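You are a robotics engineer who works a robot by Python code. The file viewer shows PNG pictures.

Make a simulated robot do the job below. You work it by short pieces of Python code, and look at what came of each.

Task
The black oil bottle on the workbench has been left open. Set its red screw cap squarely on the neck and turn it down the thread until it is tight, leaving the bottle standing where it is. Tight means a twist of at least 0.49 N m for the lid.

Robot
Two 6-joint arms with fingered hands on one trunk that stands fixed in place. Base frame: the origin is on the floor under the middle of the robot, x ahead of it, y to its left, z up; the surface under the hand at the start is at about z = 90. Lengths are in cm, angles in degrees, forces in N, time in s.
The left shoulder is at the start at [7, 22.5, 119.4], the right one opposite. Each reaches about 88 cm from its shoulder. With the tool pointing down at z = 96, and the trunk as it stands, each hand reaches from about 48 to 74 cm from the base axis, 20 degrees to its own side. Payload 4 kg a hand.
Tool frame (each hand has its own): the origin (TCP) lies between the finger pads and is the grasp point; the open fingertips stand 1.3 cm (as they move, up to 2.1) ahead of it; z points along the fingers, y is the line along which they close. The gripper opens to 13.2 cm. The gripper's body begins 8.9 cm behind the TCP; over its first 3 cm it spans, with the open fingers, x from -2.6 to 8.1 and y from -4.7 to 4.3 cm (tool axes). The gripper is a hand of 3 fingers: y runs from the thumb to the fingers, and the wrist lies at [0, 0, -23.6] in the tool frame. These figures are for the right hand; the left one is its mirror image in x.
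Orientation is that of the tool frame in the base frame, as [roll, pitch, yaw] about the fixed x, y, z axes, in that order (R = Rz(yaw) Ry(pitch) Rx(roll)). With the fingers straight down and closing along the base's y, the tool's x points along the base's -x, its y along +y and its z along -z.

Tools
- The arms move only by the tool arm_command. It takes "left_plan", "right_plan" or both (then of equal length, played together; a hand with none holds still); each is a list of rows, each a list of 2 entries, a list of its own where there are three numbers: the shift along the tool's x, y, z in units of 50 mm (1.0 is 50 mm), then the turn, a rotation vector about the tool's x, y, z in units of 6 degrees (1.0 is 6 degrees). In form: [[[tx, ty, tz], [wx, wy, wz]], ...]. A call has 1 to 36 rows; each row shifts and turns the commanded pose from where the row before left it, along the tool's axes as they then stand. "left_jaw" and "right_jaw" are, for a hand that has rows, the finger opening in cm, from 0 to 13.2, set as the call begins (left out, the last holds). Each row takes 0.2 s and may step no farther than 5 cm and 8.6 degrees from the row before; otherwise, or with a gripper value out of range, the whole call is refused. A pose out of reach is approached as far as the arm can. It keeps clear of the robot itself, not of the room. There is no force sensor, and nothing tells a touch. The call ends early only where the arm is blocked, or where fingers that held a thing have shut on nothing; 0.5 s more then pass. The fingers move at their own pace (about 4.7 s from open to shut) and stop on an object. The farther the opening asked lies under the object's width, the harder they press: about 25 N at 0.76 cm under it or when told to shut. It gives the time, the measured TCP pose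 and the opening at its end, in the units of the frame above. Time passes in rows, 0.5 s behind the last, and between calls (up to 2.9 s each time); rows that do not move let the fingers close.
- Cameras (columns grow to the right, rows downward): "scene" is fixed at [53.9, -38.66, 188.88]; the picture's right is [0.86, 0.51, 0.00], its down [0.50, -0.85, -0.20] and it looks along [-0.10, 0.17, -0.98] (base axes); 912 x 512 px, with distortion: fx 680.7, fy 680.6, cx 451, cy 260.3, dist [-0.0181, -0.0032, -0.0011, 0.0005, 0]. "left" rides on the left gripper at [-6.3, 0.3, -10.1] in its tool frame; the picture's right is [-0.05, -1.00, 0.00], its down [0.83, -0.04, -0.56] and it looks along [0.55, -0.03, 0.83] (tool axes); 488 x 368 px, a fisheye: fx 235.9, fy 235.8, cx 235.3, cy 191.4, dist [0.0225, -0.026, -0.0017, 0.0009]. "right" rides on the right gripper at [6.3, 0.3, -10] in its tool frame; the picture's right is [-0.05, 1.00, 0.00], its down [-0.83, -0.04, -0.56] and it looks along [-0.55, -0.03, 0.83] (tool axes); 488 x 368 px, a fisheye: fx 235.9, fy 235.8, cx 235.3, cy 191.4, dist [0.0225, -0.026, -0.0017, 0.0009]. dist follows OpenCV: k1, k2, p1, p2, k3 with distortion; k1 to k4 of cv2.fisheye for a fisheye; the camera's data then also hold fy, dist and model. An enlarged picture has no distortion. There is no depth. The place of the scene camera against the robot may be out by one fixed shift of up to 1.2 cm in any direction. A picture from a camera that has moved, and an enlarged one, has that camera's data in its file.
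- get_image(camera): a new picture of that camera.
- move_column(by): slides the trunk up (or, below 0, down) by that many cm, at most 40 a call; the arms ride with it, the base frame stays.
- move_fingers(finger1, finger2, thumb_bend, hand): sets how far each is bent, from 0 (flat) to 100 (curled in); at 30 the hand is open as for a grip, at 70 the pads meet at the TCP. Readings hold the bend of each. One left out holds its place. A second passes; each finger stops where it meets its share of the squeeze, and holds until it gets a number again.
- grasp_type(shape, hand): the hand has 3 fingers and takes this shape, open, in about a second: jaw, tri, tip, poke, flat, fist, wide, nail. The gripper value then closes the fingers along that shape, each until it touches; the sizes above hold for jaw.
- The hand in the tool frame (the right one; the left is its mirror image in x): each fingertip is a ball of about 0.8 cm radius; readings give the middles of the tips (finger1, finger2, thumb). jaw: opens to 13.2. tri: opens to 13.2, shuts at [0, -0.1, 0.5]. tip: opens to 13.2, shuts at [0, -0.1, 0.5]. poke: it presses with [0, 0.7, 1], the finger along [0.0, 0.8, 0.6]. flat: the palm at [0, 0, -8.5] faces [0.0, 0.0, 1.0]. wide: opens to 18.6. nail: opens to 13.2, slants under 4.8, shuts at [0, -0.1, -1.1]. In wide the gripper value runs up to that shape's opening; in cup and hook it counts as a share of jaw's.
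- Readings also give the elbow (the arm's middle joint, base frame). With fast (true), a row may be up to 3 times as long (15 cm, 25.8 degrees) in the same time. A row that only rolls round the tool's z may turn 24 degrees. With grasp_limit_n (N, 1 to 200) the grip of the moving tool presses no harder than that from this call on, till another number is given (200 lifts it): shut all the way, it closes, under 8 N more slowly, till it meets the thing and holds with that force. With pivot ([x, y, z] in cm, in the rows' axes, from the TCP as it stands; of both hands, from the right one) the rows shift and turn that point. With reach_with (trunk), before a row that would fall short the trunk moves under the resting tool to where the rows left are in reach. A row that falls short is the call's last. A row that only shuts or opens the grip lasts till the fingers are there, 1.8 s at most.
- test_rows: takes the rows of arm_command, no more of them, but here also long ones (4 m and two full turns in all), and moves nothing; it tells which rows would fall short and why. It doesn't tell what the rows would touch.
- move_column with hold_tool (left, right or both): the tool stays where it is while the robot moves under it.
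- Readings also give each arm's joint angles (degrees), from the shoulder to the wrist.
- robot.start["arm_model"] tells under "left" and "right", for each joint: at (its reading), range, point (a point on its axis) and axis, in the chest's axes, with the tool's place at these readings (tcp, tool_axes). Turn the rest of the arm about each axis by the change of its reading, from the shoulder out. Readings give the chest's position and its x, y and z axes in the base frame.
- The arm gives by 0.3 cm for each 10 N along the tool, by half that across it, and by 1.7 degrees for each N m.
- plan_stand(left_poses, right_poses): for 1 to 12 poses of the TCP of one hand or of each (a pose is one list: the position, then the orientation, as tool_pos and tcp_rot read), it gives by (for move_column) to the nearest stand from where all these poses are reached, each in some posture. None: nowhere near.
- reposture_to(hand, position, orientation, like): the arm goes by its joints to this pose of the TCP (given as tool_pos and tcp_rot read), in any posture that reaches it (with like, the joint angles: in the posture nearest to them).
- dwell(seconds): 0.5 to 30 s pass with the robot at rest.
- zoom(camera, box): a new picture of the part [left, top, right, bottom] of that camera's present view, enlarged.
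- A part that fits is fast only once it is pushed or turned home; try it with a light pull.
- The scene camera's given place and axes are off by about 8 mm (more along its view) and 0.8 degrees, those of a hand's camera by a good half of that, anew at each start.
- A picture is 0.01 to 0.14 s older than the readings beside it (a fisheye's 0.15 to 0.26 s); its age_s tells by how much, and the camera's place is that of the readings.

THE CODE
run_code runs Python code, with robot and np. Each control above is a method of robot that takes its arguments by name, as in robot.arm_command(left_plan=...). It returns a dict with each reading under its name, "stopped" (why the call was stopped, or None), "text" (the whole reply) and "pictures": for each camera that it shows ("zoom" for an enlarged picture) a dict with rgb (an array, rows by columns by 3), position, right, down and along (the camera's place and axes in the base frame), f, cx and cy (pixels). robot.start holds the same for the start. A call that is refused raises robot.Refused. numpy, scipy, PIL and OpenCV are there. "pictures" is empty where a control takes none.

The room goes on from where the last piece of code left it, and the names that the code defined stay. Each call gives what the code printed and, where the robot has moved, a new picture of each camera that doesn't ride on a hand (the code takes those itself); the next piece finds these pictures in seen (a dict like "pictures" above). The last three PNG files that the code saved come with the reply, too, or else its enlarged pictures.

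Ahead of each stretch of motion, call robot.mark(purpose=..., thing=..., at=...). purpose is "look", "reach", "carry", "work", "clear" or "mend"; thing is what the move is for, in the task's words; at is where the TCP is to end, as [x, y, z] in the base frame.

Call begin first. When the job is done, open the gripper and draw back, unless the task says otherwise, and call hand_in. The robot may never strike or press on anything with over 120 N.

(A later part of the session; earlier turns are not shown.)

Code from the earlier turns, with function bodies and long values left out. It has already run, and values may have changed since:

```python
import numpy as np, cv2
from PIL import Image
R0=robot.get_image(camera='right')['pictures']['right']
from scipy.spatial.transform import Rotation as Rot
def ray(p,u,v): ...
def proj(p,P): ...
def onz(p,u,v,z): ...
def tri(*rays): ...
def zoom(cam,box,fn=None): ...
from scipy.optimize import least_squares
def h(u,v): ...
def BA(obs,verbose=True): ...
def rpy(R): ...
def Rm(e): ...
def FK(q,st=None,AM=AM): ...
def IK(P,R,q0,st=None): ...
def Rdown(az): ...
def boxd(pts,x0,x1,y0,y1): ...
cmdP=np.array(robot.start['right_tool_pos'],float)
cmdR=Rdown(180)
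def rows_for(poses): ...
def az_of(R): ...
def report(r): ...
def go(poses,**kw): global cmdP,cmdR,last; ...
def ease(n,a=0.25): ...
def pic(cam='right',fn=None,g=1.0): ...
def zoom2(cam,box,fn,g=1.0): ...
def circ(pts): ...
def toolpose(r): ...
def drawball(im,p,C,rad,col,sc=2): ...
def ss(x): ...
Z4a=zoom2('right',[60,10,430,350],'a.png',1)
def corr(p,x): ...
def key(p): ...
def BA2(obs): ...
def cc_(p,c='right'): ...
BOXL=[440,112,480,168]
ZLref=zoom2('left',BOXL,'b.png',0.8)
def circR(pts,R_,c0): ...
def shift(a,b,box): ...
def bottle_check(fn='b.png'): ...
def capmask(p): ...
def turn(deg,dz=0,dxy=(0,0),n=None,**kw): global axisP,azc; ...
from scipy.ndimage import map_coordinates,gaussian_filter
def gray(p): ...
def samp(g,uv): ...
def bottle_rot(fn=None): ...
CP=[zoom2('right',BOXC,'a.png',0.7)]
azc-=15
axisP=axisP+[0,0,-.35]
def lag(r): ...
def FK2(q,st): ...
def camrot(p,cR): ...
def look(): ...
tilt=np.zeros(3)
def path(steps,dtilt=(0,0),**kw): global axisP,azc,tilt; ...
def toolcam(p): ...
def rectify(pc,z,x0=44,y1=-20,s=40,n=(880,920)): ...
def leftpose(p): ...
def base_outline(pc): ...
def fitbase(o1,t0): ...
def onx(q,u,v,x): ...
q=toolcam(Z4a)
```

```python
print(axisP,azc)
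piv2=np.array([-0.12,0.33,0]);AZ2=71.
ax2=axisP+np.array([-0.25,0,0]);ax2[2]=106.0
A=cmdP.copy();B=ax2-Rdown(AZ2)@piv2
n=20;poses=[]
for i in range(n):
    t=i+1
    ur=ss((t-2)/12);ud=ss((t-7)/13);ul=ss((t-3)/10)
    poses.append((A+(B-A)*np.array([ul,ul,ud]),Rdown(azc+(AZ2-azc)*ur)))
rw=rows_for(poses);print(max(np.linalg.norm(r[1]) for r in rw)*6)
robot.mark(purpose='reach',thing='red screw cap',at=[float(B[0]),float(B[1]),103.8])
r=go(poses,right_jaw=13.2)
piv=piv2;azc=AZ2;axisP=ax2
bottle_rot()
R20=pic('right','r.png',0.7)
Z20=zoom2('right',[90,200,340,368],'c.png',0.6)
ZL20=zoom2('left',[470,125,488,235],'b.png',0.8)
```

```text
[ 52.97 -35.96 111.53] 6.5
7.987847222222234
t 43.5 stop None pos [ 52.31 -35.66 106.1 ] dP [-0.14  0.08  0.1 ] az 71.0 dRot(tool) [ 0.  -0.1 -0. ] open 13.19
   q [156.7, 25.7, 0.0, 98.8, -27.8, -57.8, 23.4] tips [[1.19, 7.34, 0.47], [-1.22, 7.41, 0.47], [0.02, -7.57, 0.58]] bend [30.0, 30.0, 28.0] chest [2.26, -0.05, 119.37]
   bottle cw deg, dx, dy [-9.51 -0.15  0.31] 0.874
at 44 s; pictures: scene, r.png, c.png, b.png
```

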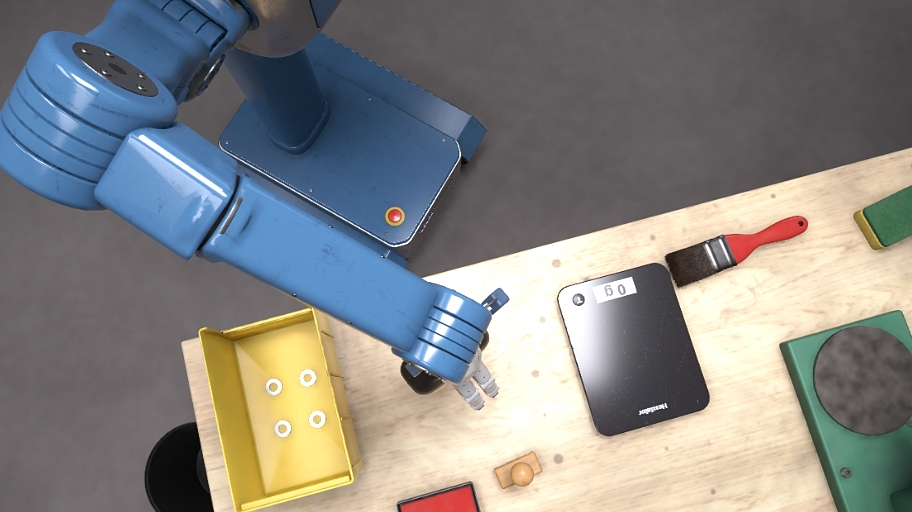

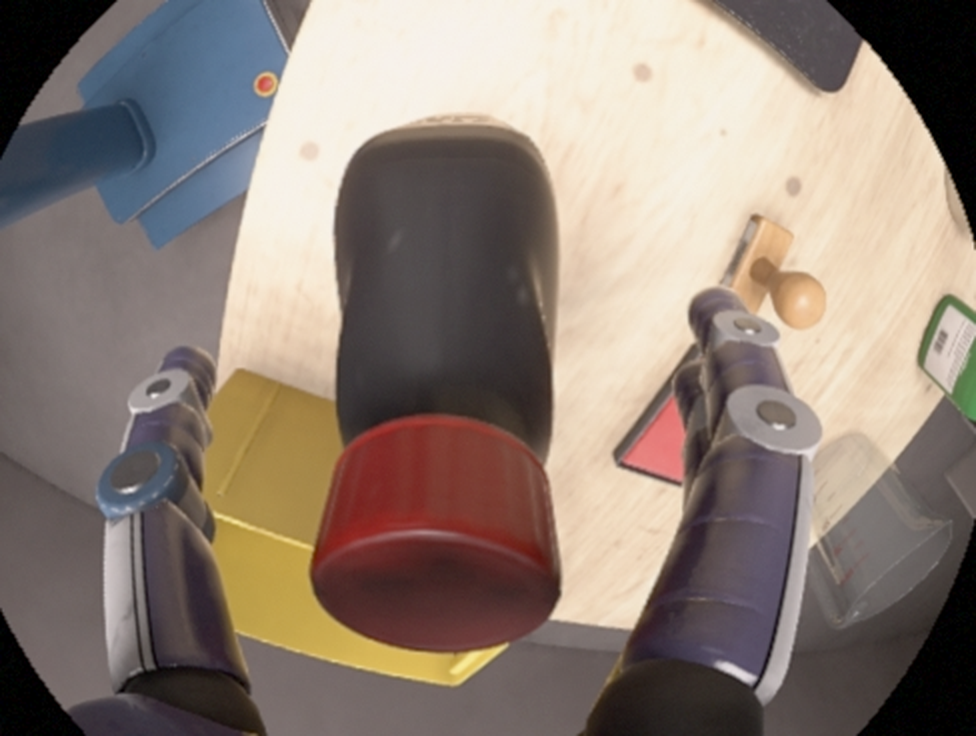

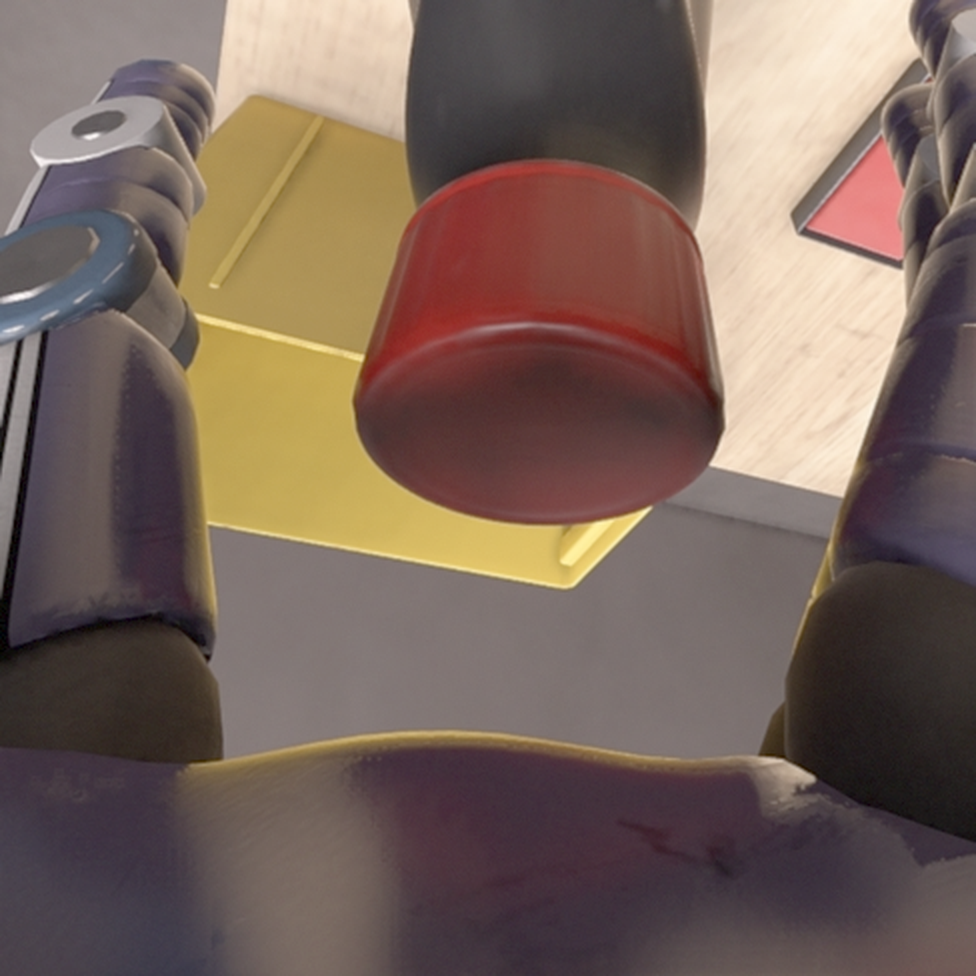

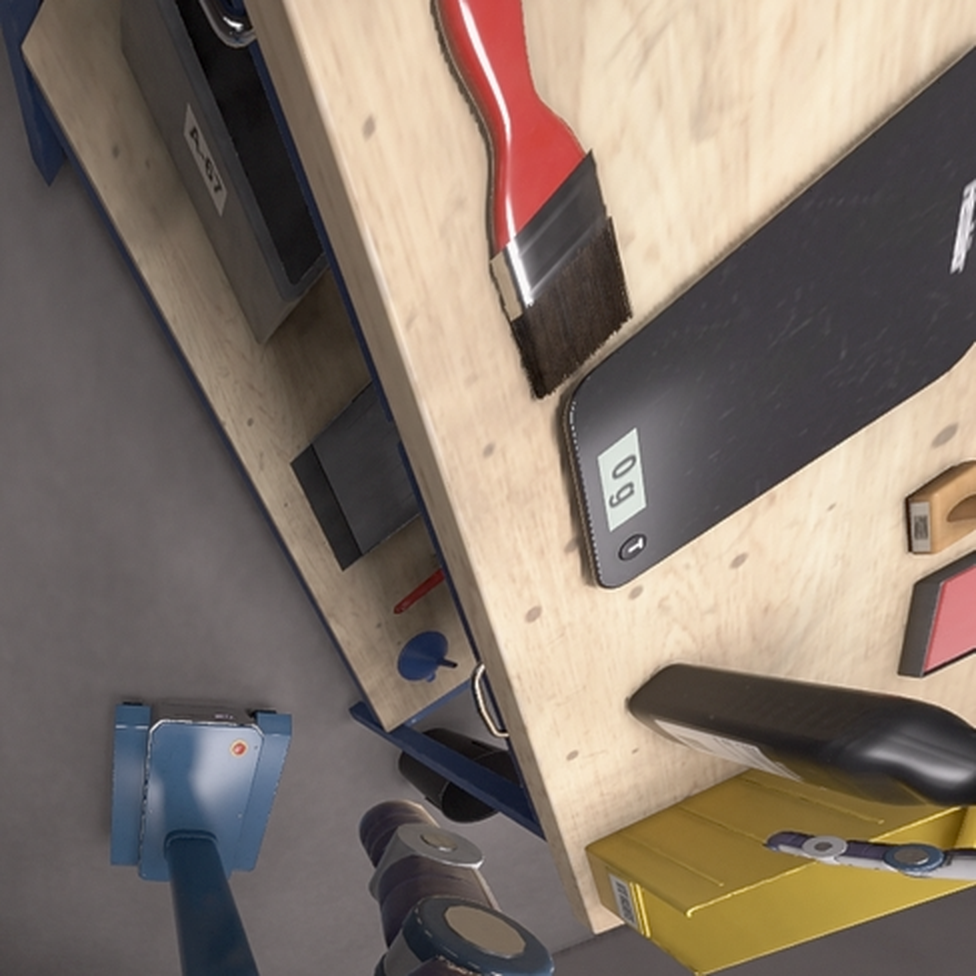

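```python
q=toolcam(Z20)
top=[(353,402),(380,468),(450,508),(550,525),(650,508),(705,472),(725,428)]
bot=[(418,210),(470,172),(540,158),(620,172),(690,228)]
for z_ in (-5.8,-6.0,-6.2,-6.4):
    print(z_,circ([onz(q,*h(*u),z_) for u in top]),z_+2.1,circ([onz(q,*h(*u),z_+2.1) for u in bot]))
print('roots',onx(q,*h(222,740),0.3),onx(q,*h(216,640),0.3),onx(q,*h(784,710),1.2),onx(q,*h(760,755),-1.2))
pn=leftpose(zoom('left',BOXL));print('base',fitbase(base_outline(pn),-9))
```

```text
-5.8 (array([-1.12,  0.18]), np.float64(2.1805912337991438), np.float64(0.015489768353617137)) -3.6999999999999997 (array([-0.71,  0.22]), np.float64(2.1251013855359715), np.float64(0.0013838350472916616))
-6.0 (array([-0.78,  0.23]), np.float64(2.076879904302732), np.float64(0.014753057848390245)) -3.9 (array([-0.49,  0.25]), np.float64(2.057692597514273), np.float64(0.0013399394270664868))
-6.2 (array([-0.43,  0.28]), np.float64(1.973168574806322), np.float64(0.014016347343163552)) -4.1 (array([-0.27,  0.28]), np.float64(1.9902838094925734), np.float64(0.001296043806840975))
-6.4 (array([-0.08,  0.33]), np.float64(1.86945724530991), np.float64(0.013279636837936627)) -4.300000000000001 (array([-0.06,  0.31]), np.float64(1.9228750214708734), np.float64(0.0012521481866158144))
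roots [ 0.3  -1.68 -8.72] [ 0.3  -2.01 -8.16] [ 1.2   2.04 -8.82] [-1.2   2.18 -8.53]
   pose fix 7 [-0.07  0.09 -0.07  0.06  0.11 -0.03] 5.5931633954298565
base (array([-10.68,  -0.15,  -0.14]), np.float64(0.02458246800513172))
at 44 s; pictures: 139_zoom.png
```

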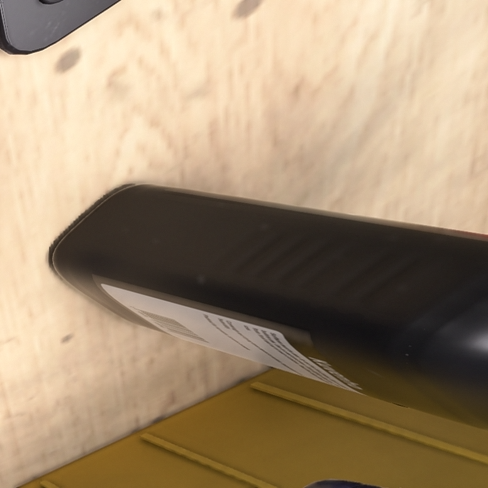

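```python
BOXC=[110,230,320,368]
axisP=axisP+Rdown(azc)@np.array([0,-0.04,0])
robot.mark(purpose='reach',thing='red screw cap',at=[52.3,-35.65,103.9])
r=path([(0,-.3),(0,-.9),(0,-1.5),(0,-2.0),(0,-2.4),(0,-2.7)])
b=look()
```

```text
t 45.1 stop None pos [ 52.09 -35.65 103.59] dP [-0.32  0.07  0.29] az 71.1 dRot(tool) [ 0.1  0.2 -0.1] open 13.19
   q [154.4, 26.6, 0.0, 100.3, -29.3, -54.2, 24.4] tips [[1.19, 7.34, 0.47], [-1.22, 7.41, 0.47], [0.02, -7.57, 0.58]] bend [30.0, 30.0, 28.0] chest [2.14, -0.02, 119.26]
   turned in all 185.0 fk-cmd [-0.18 -0.    0.35] [0.2  0.   0.12] [0.0184, 0.0001, 0.9998] [54.65, 22.48, 124.01] [-179.9, -0.2, 71.1]
   bottle cw deg, dx, dy [-9.45 -0.17  0.37] 0.864
   cam rot [0.18 0.06 0.16] cam z 0.4399999999999977 cap vs bottle 194.5
at 45 s; pictures: scene, b.png, c.png
```

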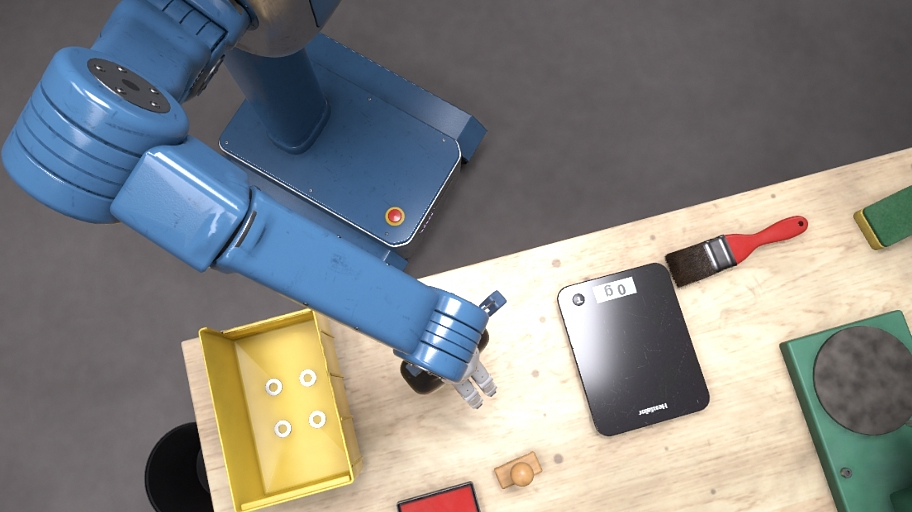

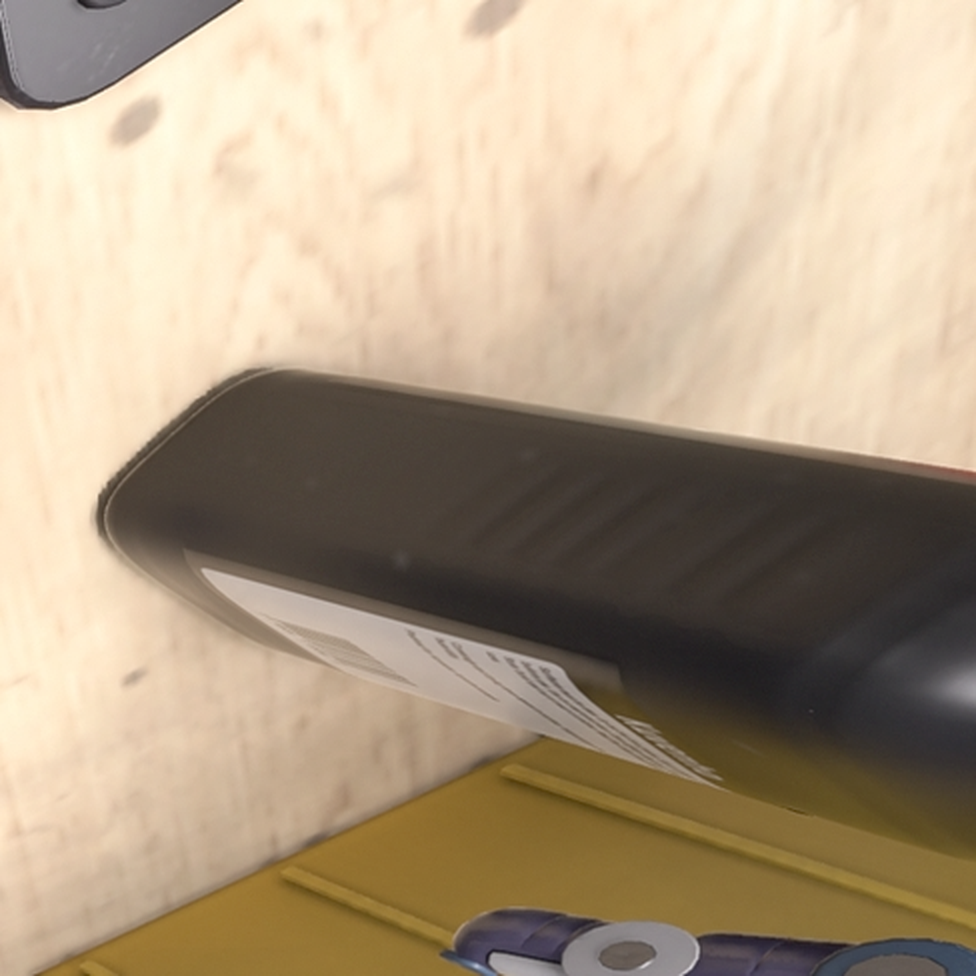

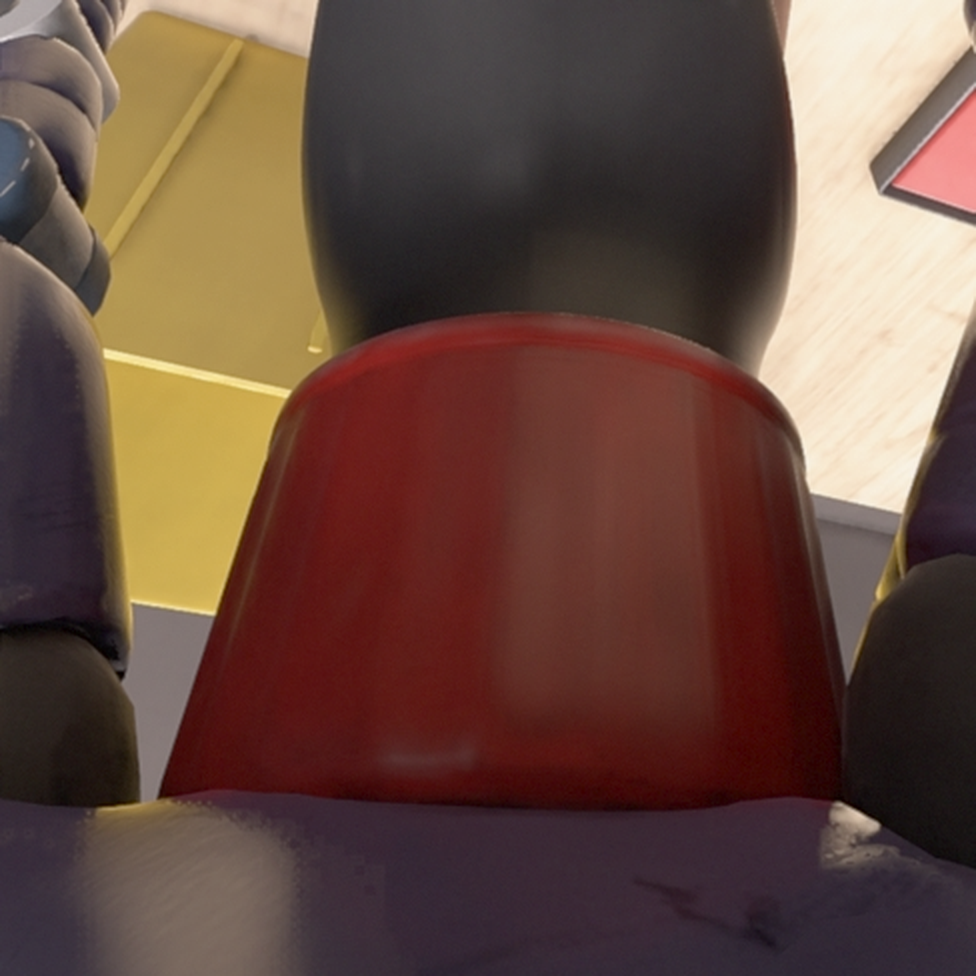

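```python
robot.mark(purpose='work',thing='red screw cap',at=[52.2,-35.65,103.5])
r=path([(0,-.4),(0,-.9),(0.2,-1.35),(0.8,-1.65),(2.2,-1.7),(3.6,-1.7),(5,-1.7)],dtilt=(0.3,0.5))
b=look();_=bottle_check(None) if False else None
pl=zoom('left',BOXL);print(shift(ZLref,pl,(20,50,200,170)));print('base',fitbase(base_outline(leftpose(pl)),b))
```

```text
t 46.8 stop None pos [ 52.1  -35.71 103.42] dP [-0.33 -0.01  1.82] az 66.5 dRot(tool) [-0.28  0.33 -0.5 ] open 13.19
   q [153.2, 26.7, 0.0, 99.3, -28.8, -54.2, 28.3] tips [[1.19, 7.34, 0.47], [-1.22, 7.41, 0.47], [0.02, -7.57, 0.58]] bend [30.0, 30.0, 28.0] chest [1.87, 0.32, 119.31]
   turned in all 190.0 fk-cmd [ 0.07 -0.2   1.55] [ 0.19 -0.16  0.48] [0.0151, 0.0023, 0.9999] [54.32, 22.81, 124.03] [-179.7, -0.4, 66.5]
   bottle cw deg, dx, dy [-8.15 -0.31  0.17] 0.93
   cam rot [ 0.05 -0.43  0.57] cam z 1.8365183836517787 cap vs bottle 198.1
[ 10.08 -15.65   0.99]
   pose fix 7 [ 0.05 -0.01  0.06 -0.02 -0.08  0.14] 12.400605213042304
base (array([-9.23, -0.26, -0.09]), np.float64(0.032776670570771396))
at 47 s; pictures: scene, b.png, c.png
```

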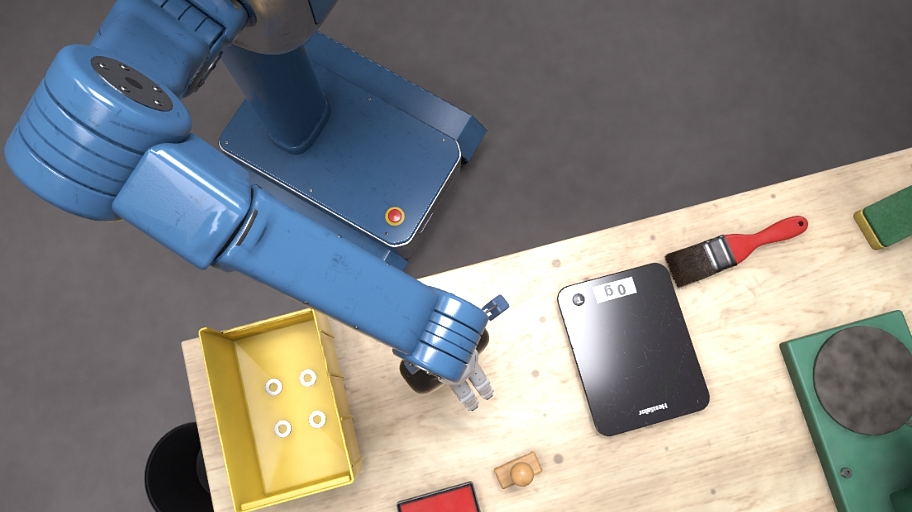

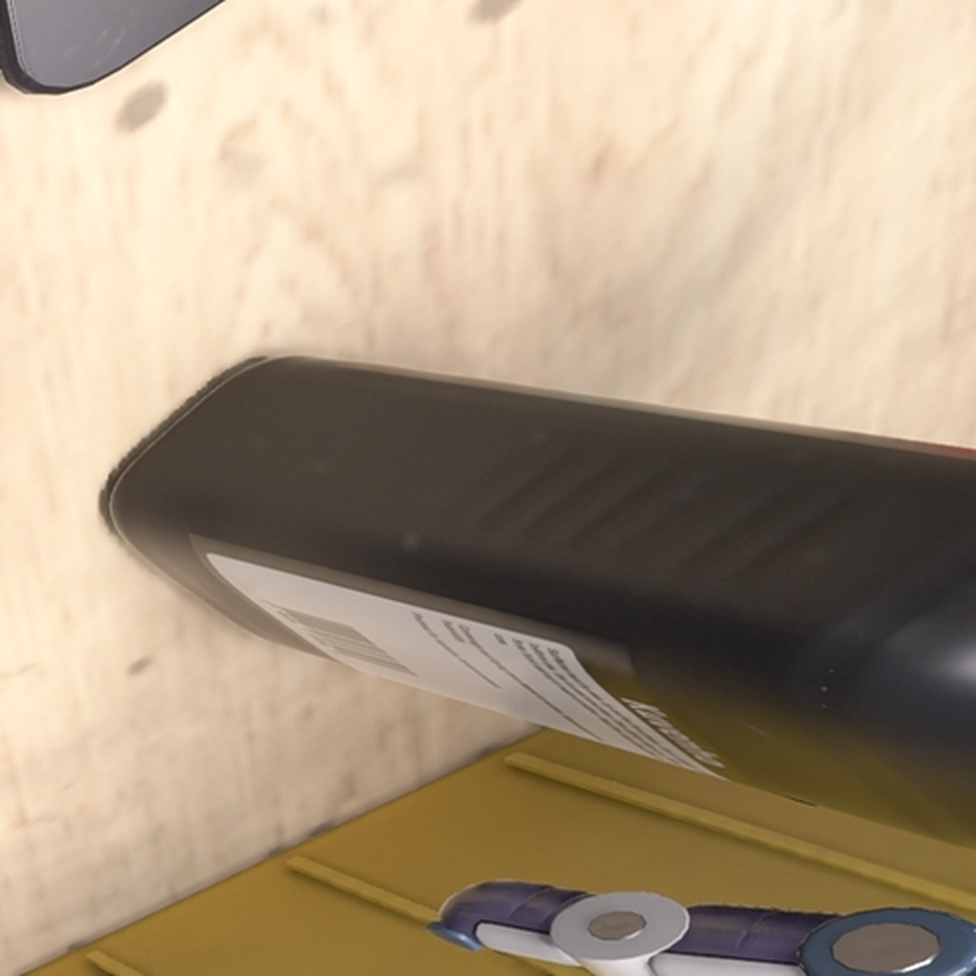

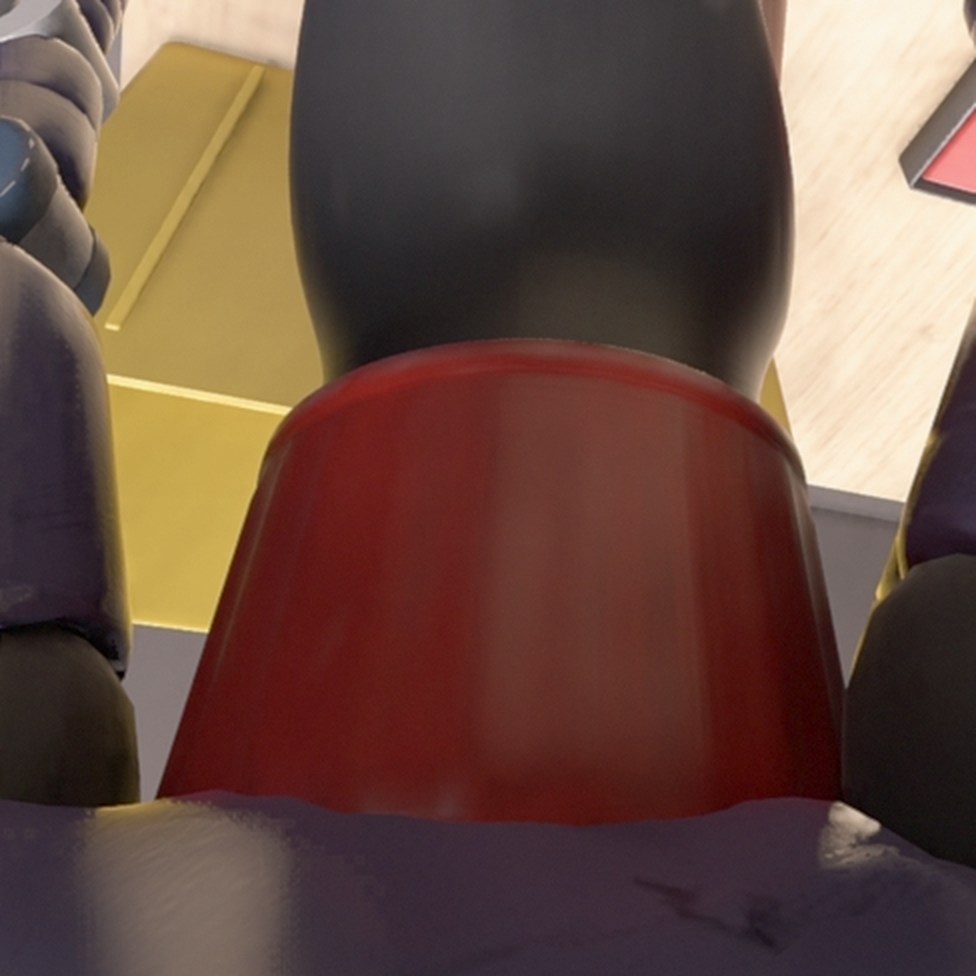

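```python
def path(steps,dtilt=(0,0),dxy=(0,0),**kw):
    global azc,axisP,tilt
    ps=[];dt_=np.array([*dtilt,0.]);dl=np.array([*dxy,0.])
    for dg,dz in steps:
        u=min(1,dz/steps[-1][1]) if steps[-1][1] else 1
        R=Rot.from_rotvec(np.radians(tilt+dt_*u)).as_matrix()@Rdown(azc-dg);ps.append((axisP+dl*u+[0,0,dz]-R@piv,R))
    r=go(ps,**kw);azc-=steps[-1][0];axisP=axisP+dl+[0,0,steps[-1][1]];tilt=tilt+dt_
    p_,R_=FK2(r['right_joint angles'],r)
    print('   fk-cmd',p_-cmdP,np.degrees(Rot.from_matrix(R_@cmdR.T).as_rotvec()),r['chest axes'][2],r['left_tool_pos'],r['right_tcp_rot'])
    return r
r=path([(0,-.35),(0.2,-.7),(1,-.92),(3,-.95),(5.5,-.95),(8,-.95),(10,-.95)],dtilt=(0,0.2),dxy=(0.12,-0.08))
b=look()
pl=zoom('left',BOXL);print(shift(ZLref,pl,(20,50,200,170)));print('base',fitbase(base_outline(leftpose(pl)),b))
```

```text
t 48.7 stop None pos [ 52.25 -35.7  103.37] dP [-0.35  0.04  2.72] az 57.0 dRot(tool) [-1.15  0.54 -1.  ] open 13.18
   q [152.7, 26.6, 0.0, 98.9, -28.9, -53.6, 37.7] tips [[1.19, 7.34, 0.47], [-1.22, 7.41, 0.47], [0.02, -7.57, 0.58]] bend [30.0, 30.0, 27.0] chest [1.63, 0.41, 119.49]
   fk-cmd [ 0.28 -0.3   2.31] [-0.01 -0.83  1.02] [0.0126, 0.0037, 0.9999] [54.1, 23.02, 124.02] [179.6, -0.4, 57.0]
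   bottle cw deg, dx, dy [-7.91 -0.27  0.1 ] 0.933
   cam rot [-0.17 -1.13  1.21] cam z 2.8259903824958172 cap vs bottle 207.9
[ 10.51 -21.93   1.  ]
   pose fix 7 [-0.15 -0.   -0.09  0.02 -0.04 -0.07] 11.817643503419731
base (array([-8.74, -0.28, -0.1 ]), np.float64(0.03661129072212402))
at 49 s; pictures: scene, b.png, c.png
```

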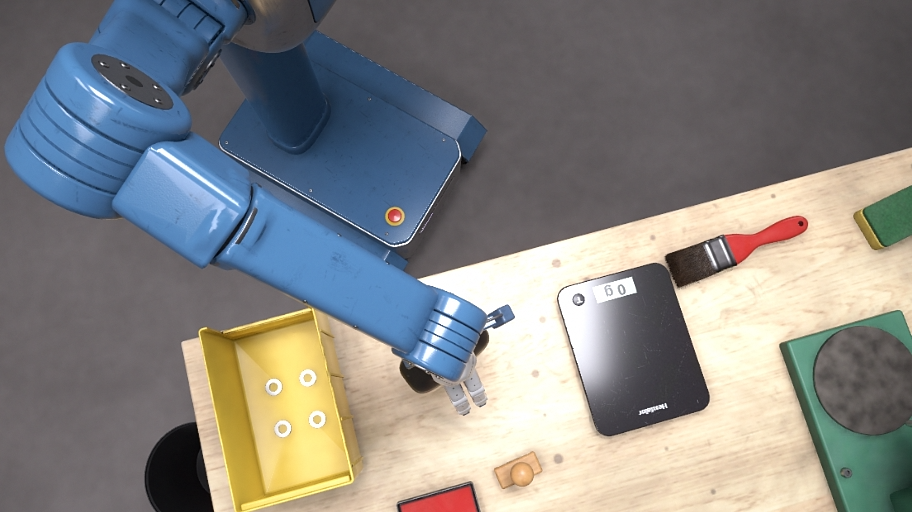

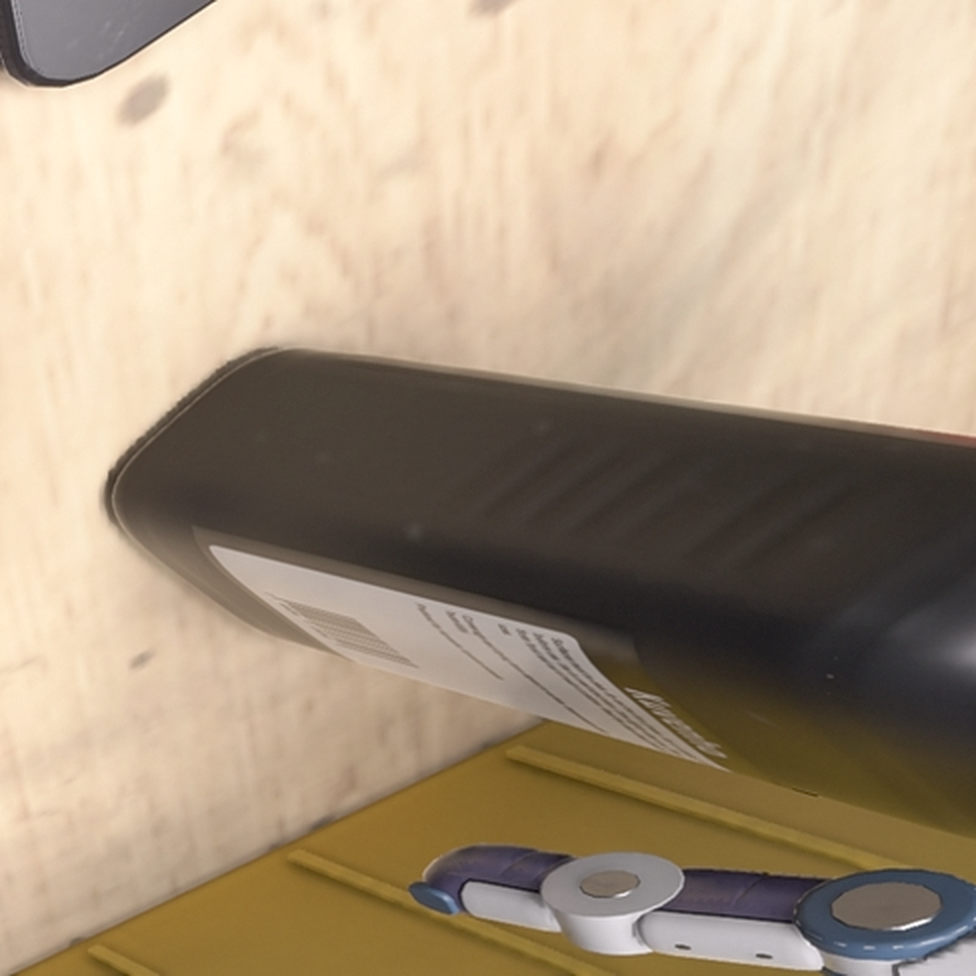

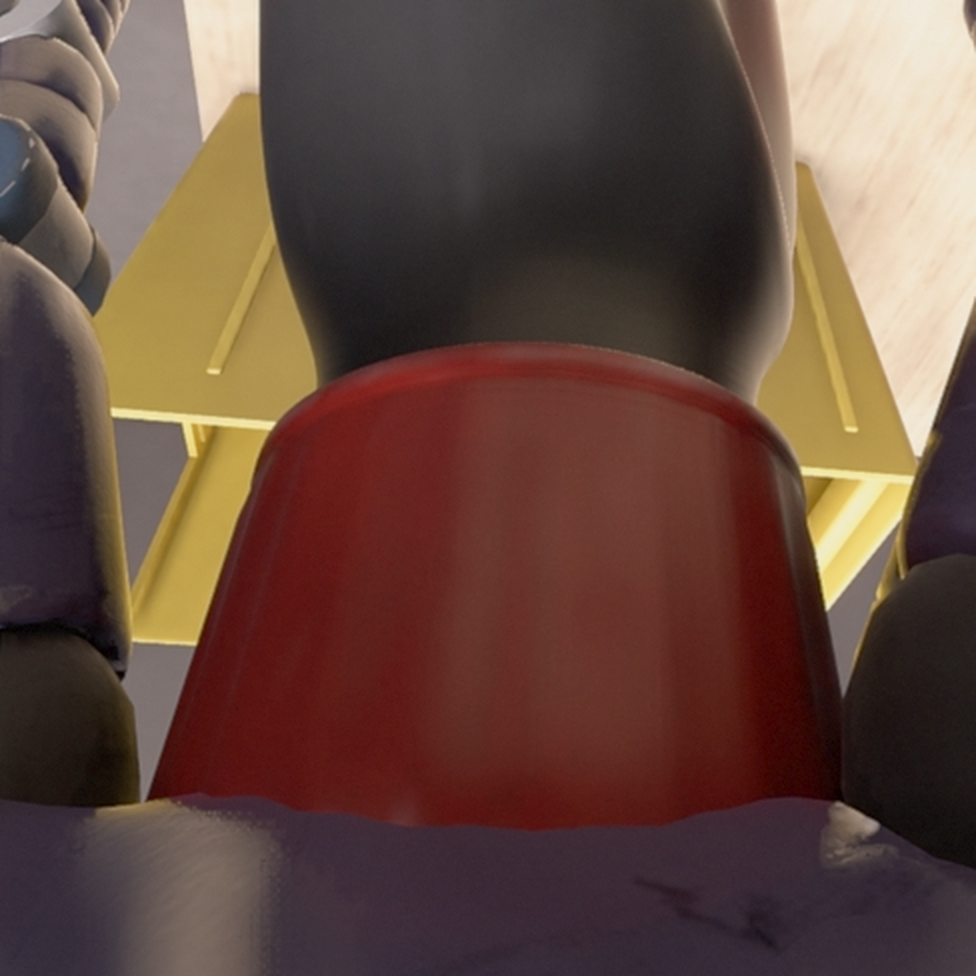

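```python
def capstrip(p):
    q=toolcam(p);a=p['rgb'].astype(float);m=(a[...,0]>1.6*a[...,1])&(a[...,0]>1.6*a[...,2])&(a[...,0]>25);m[:140]=0
    us=np.arange(145,380,8);vs=[np.nonzero(m[:,u])[0].min()-.5 for u in us]
    def f(x): 
        pts=np.array([onz(q,u,v,x[2])[:2] for u,v in zip(us,vs)]);return np.r_[np.linalg.norm(pts-x[:2],axis=1)-1.99,(x[0]+.27)*1.0]
    x=least_squares(f,[-.27,.35,-6.8],loss='soft_l1',f_scale=.03).x
    a_=np.radians(np.linspace(-60,60,1200));zz=np.linspace(x[2]+.1,x[2]-2.1,260)
    AA,ZZ=np.meshgrid(a_,zz);X=np.stack([x[0]+1.95*np.cos(AA),x[1]+1.95*np.sin(AA),ZZ],-1).reshape(-1,3)
    uv=proj(q,X).reshape(260,1200,2).astype(np.float32)
    s_=cv2.remap(p['rgb'],uv[...,0],uv[...,1],cv2.INTER_CUBIC).astype(float).sum(2)
    g=gaussian_filter(s_,1.5)-gaussian_filter(s_,25);print(x)
    return np.clip(128+g*9,0,255).astype(np.uint8)
def showstrips(ps):
    im=np.concatenate([capstrip(p) for p in ps],0);im=np.stack([im]*3,-1)
    for d in range(0,1200,100): im[::5,d]=(255,255,0)
    Image.fromarray(im).save('a.png')
showstrips(CP[-3:])
```

```text
[-0.28  0.33 -6.86]
[-0.28  0.34 -7.05]
[-0.28  0.31 -7.07]
at 49 s; pictures: a.png
```

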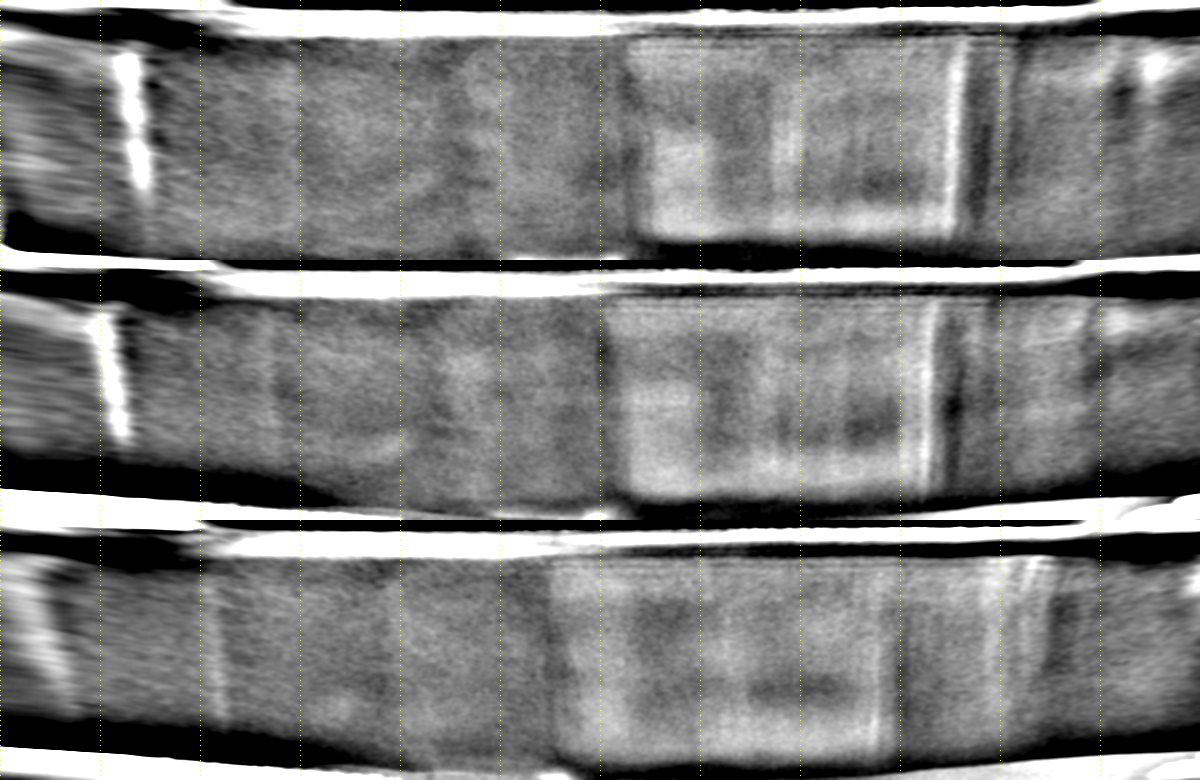

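```python
r=path([(2,0),(5,0),(8,0)])
b=look()
pl=zoom('left',BOXL);print(shift(ZLref,pl,(20,50,200,170)));print('base',fitbase(base_outline(leftpose(pl)),b))
showstrips(CP[-3:])
```

```text
t 49.6 stop None pos [ 52.28 -35.76 103.4 ] dP [-0.36 -0.05  2.75] az 49.2 dRot(tool) [-1.32  0.94 -1.2 ] open 13.18
   q [152.8, 26.5, 0.0, 99.0, -29.0, -53.1, 45.7] tips [[1.19, 7.34, 0.47], [-1.22, 7.41, 0.47], [0.02, -7.57, 0.58]] bend [30.0, 30.0, 27.0] chest [1.6, 0.39, 119.49]
   fk-cmd [ 0.43 -0.3   2.36] [-0.12 -1.34  1.17] [0.0123, 0.0034, 0.9999] [54.07, 22.99, 124.07] [179.4, -0.7, 49.2]
   bottle cw deg, dx, dy [-7.23 -0.29  0.08] 0.941
   cam rot [-0.25 -1.51  1.18] cam z 2.9163618526349353 cap vs bottle 215.2
[  9.41 -24.16   1.  ]
   pose fix 6 [-0.11 -0.08 -0.04  0.02 -0.04  0.01] 3.898135014605174
base (array([-8.06, -0.3 , -0.07]), np.float64(0.038561713370902424))
[-0.28  0.34 -7.05]
[-0.28  0.31 -7.07]
[-0.28  0.27 -7.05]
at 50 s; pictures: scene, b.png, c.png, a.png
```

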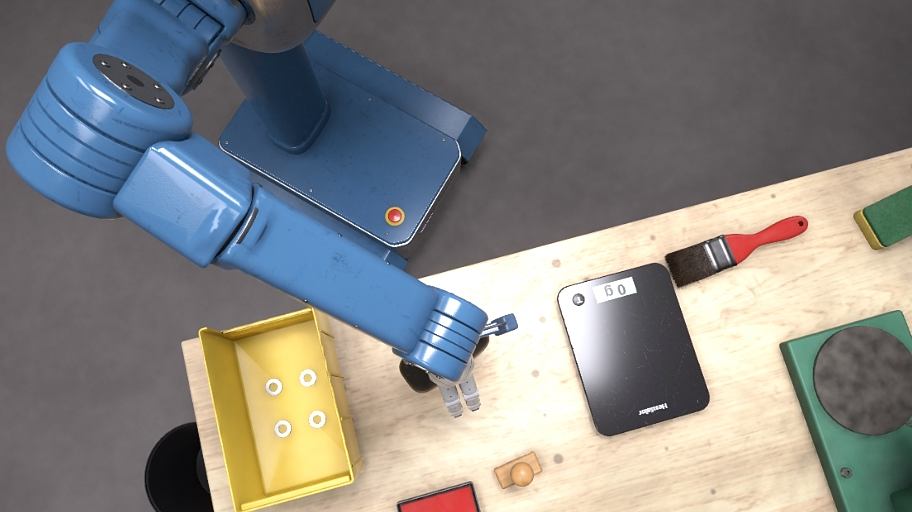

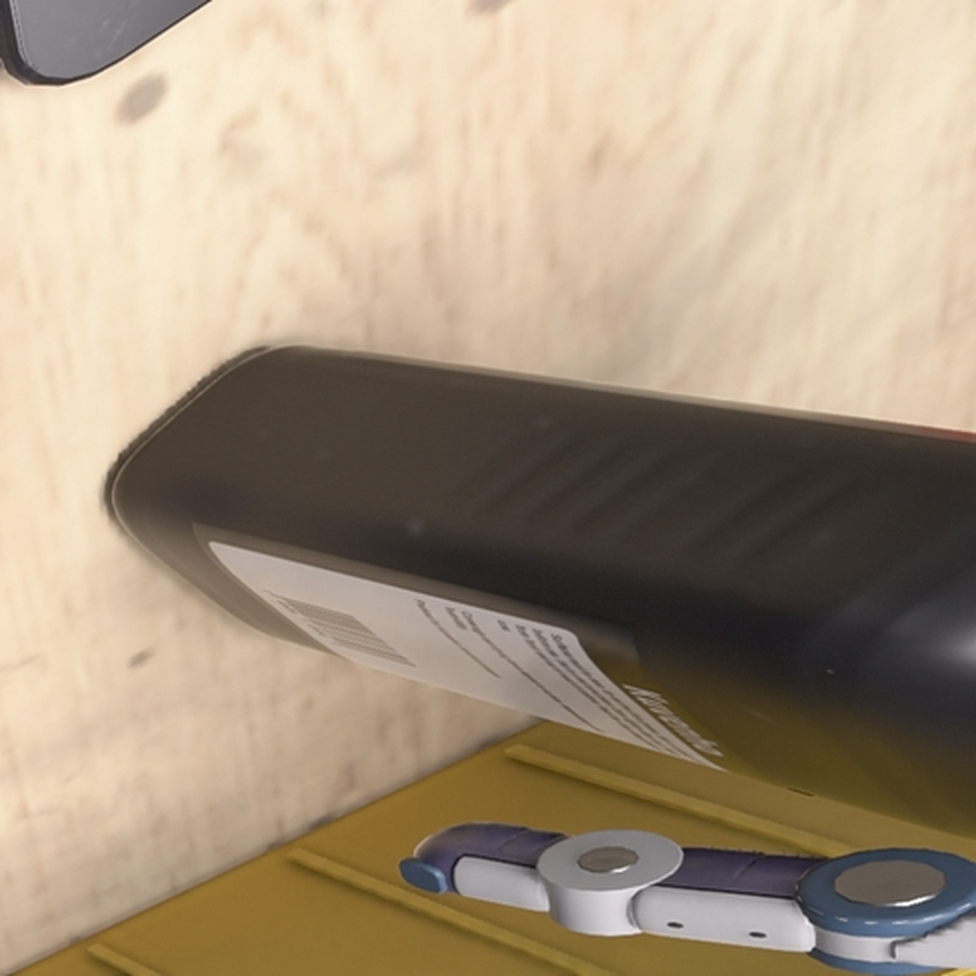

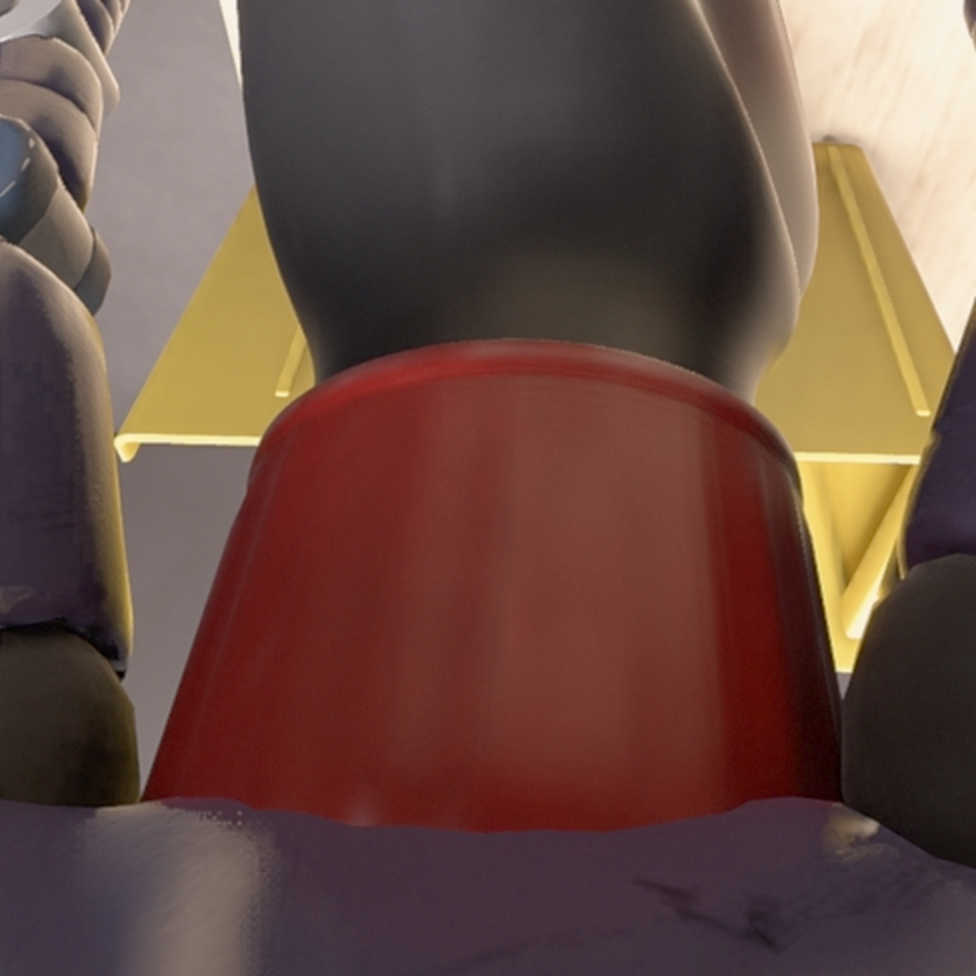

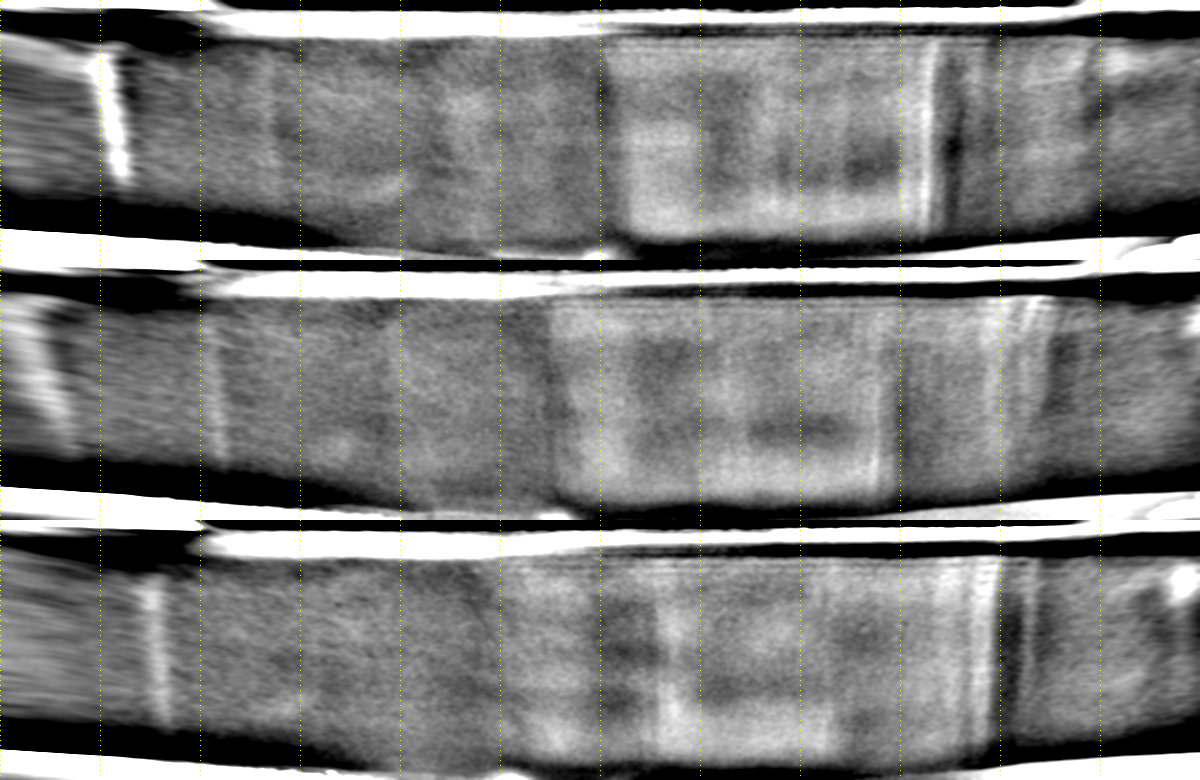

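```python
r=path([(5.5,0)])
b=look()
pl=zoom('left',BOXL);print(shift(ZLref,pl,(20,50,200,170)));print('base',fitbase(base_outline(leftpose(pl)),b))
showstrips(CP[-3:])
R25=pic('right','r.png',0.7)
```

```text
t 50.2 stop None pos [ 52.36 -35.49 103.38] dP [-0.31  0.21  2.73] az 43.5 dRot(tool) [-0.99  1.01 -1.  ] open 13.18
   q [152.7, 26.4, 0.0, 99.0, -28.6, -53.3, 51.2] tips [[1.19, 7.34, 0.47], [-1.22, 7.41, 0.47], [0.02, -7.57, 0.58]] bend [30.0, 30.0, 27.0] chest [1.62, 0.38, 119.49]
   fk-cmd [ 0.28 -0.18  2.31] [ 0.1  -1.02  0.98] [0.0125, 0.0033, 0.9999] [54.1, 22.98, 124.06] [179.7, -0.7, 43.5]
   bottle cw deg, dx, dy [-4.71 -0.31  0.04] 0.96
   cam rot [-0.04 -1.41  1.07] cam z 2.8966588096034087 cap vs bottle 218.2
[  9.23 -22.35   1.  ]
   pose fix 6 [-0.11 -0.14 -0.    0.01 -0.01  0.02] 9.869616086513009
base (array([-5.67, -0.32, -0.03]), np.float64(0.03662850487616449))
[-0.28  0.31 -7.07]
[-0.28  0.27 -7.05]
[-0.27  0.27 -7.05]
at 50 s; pictures: scene, c.png, a.png, r.png
```

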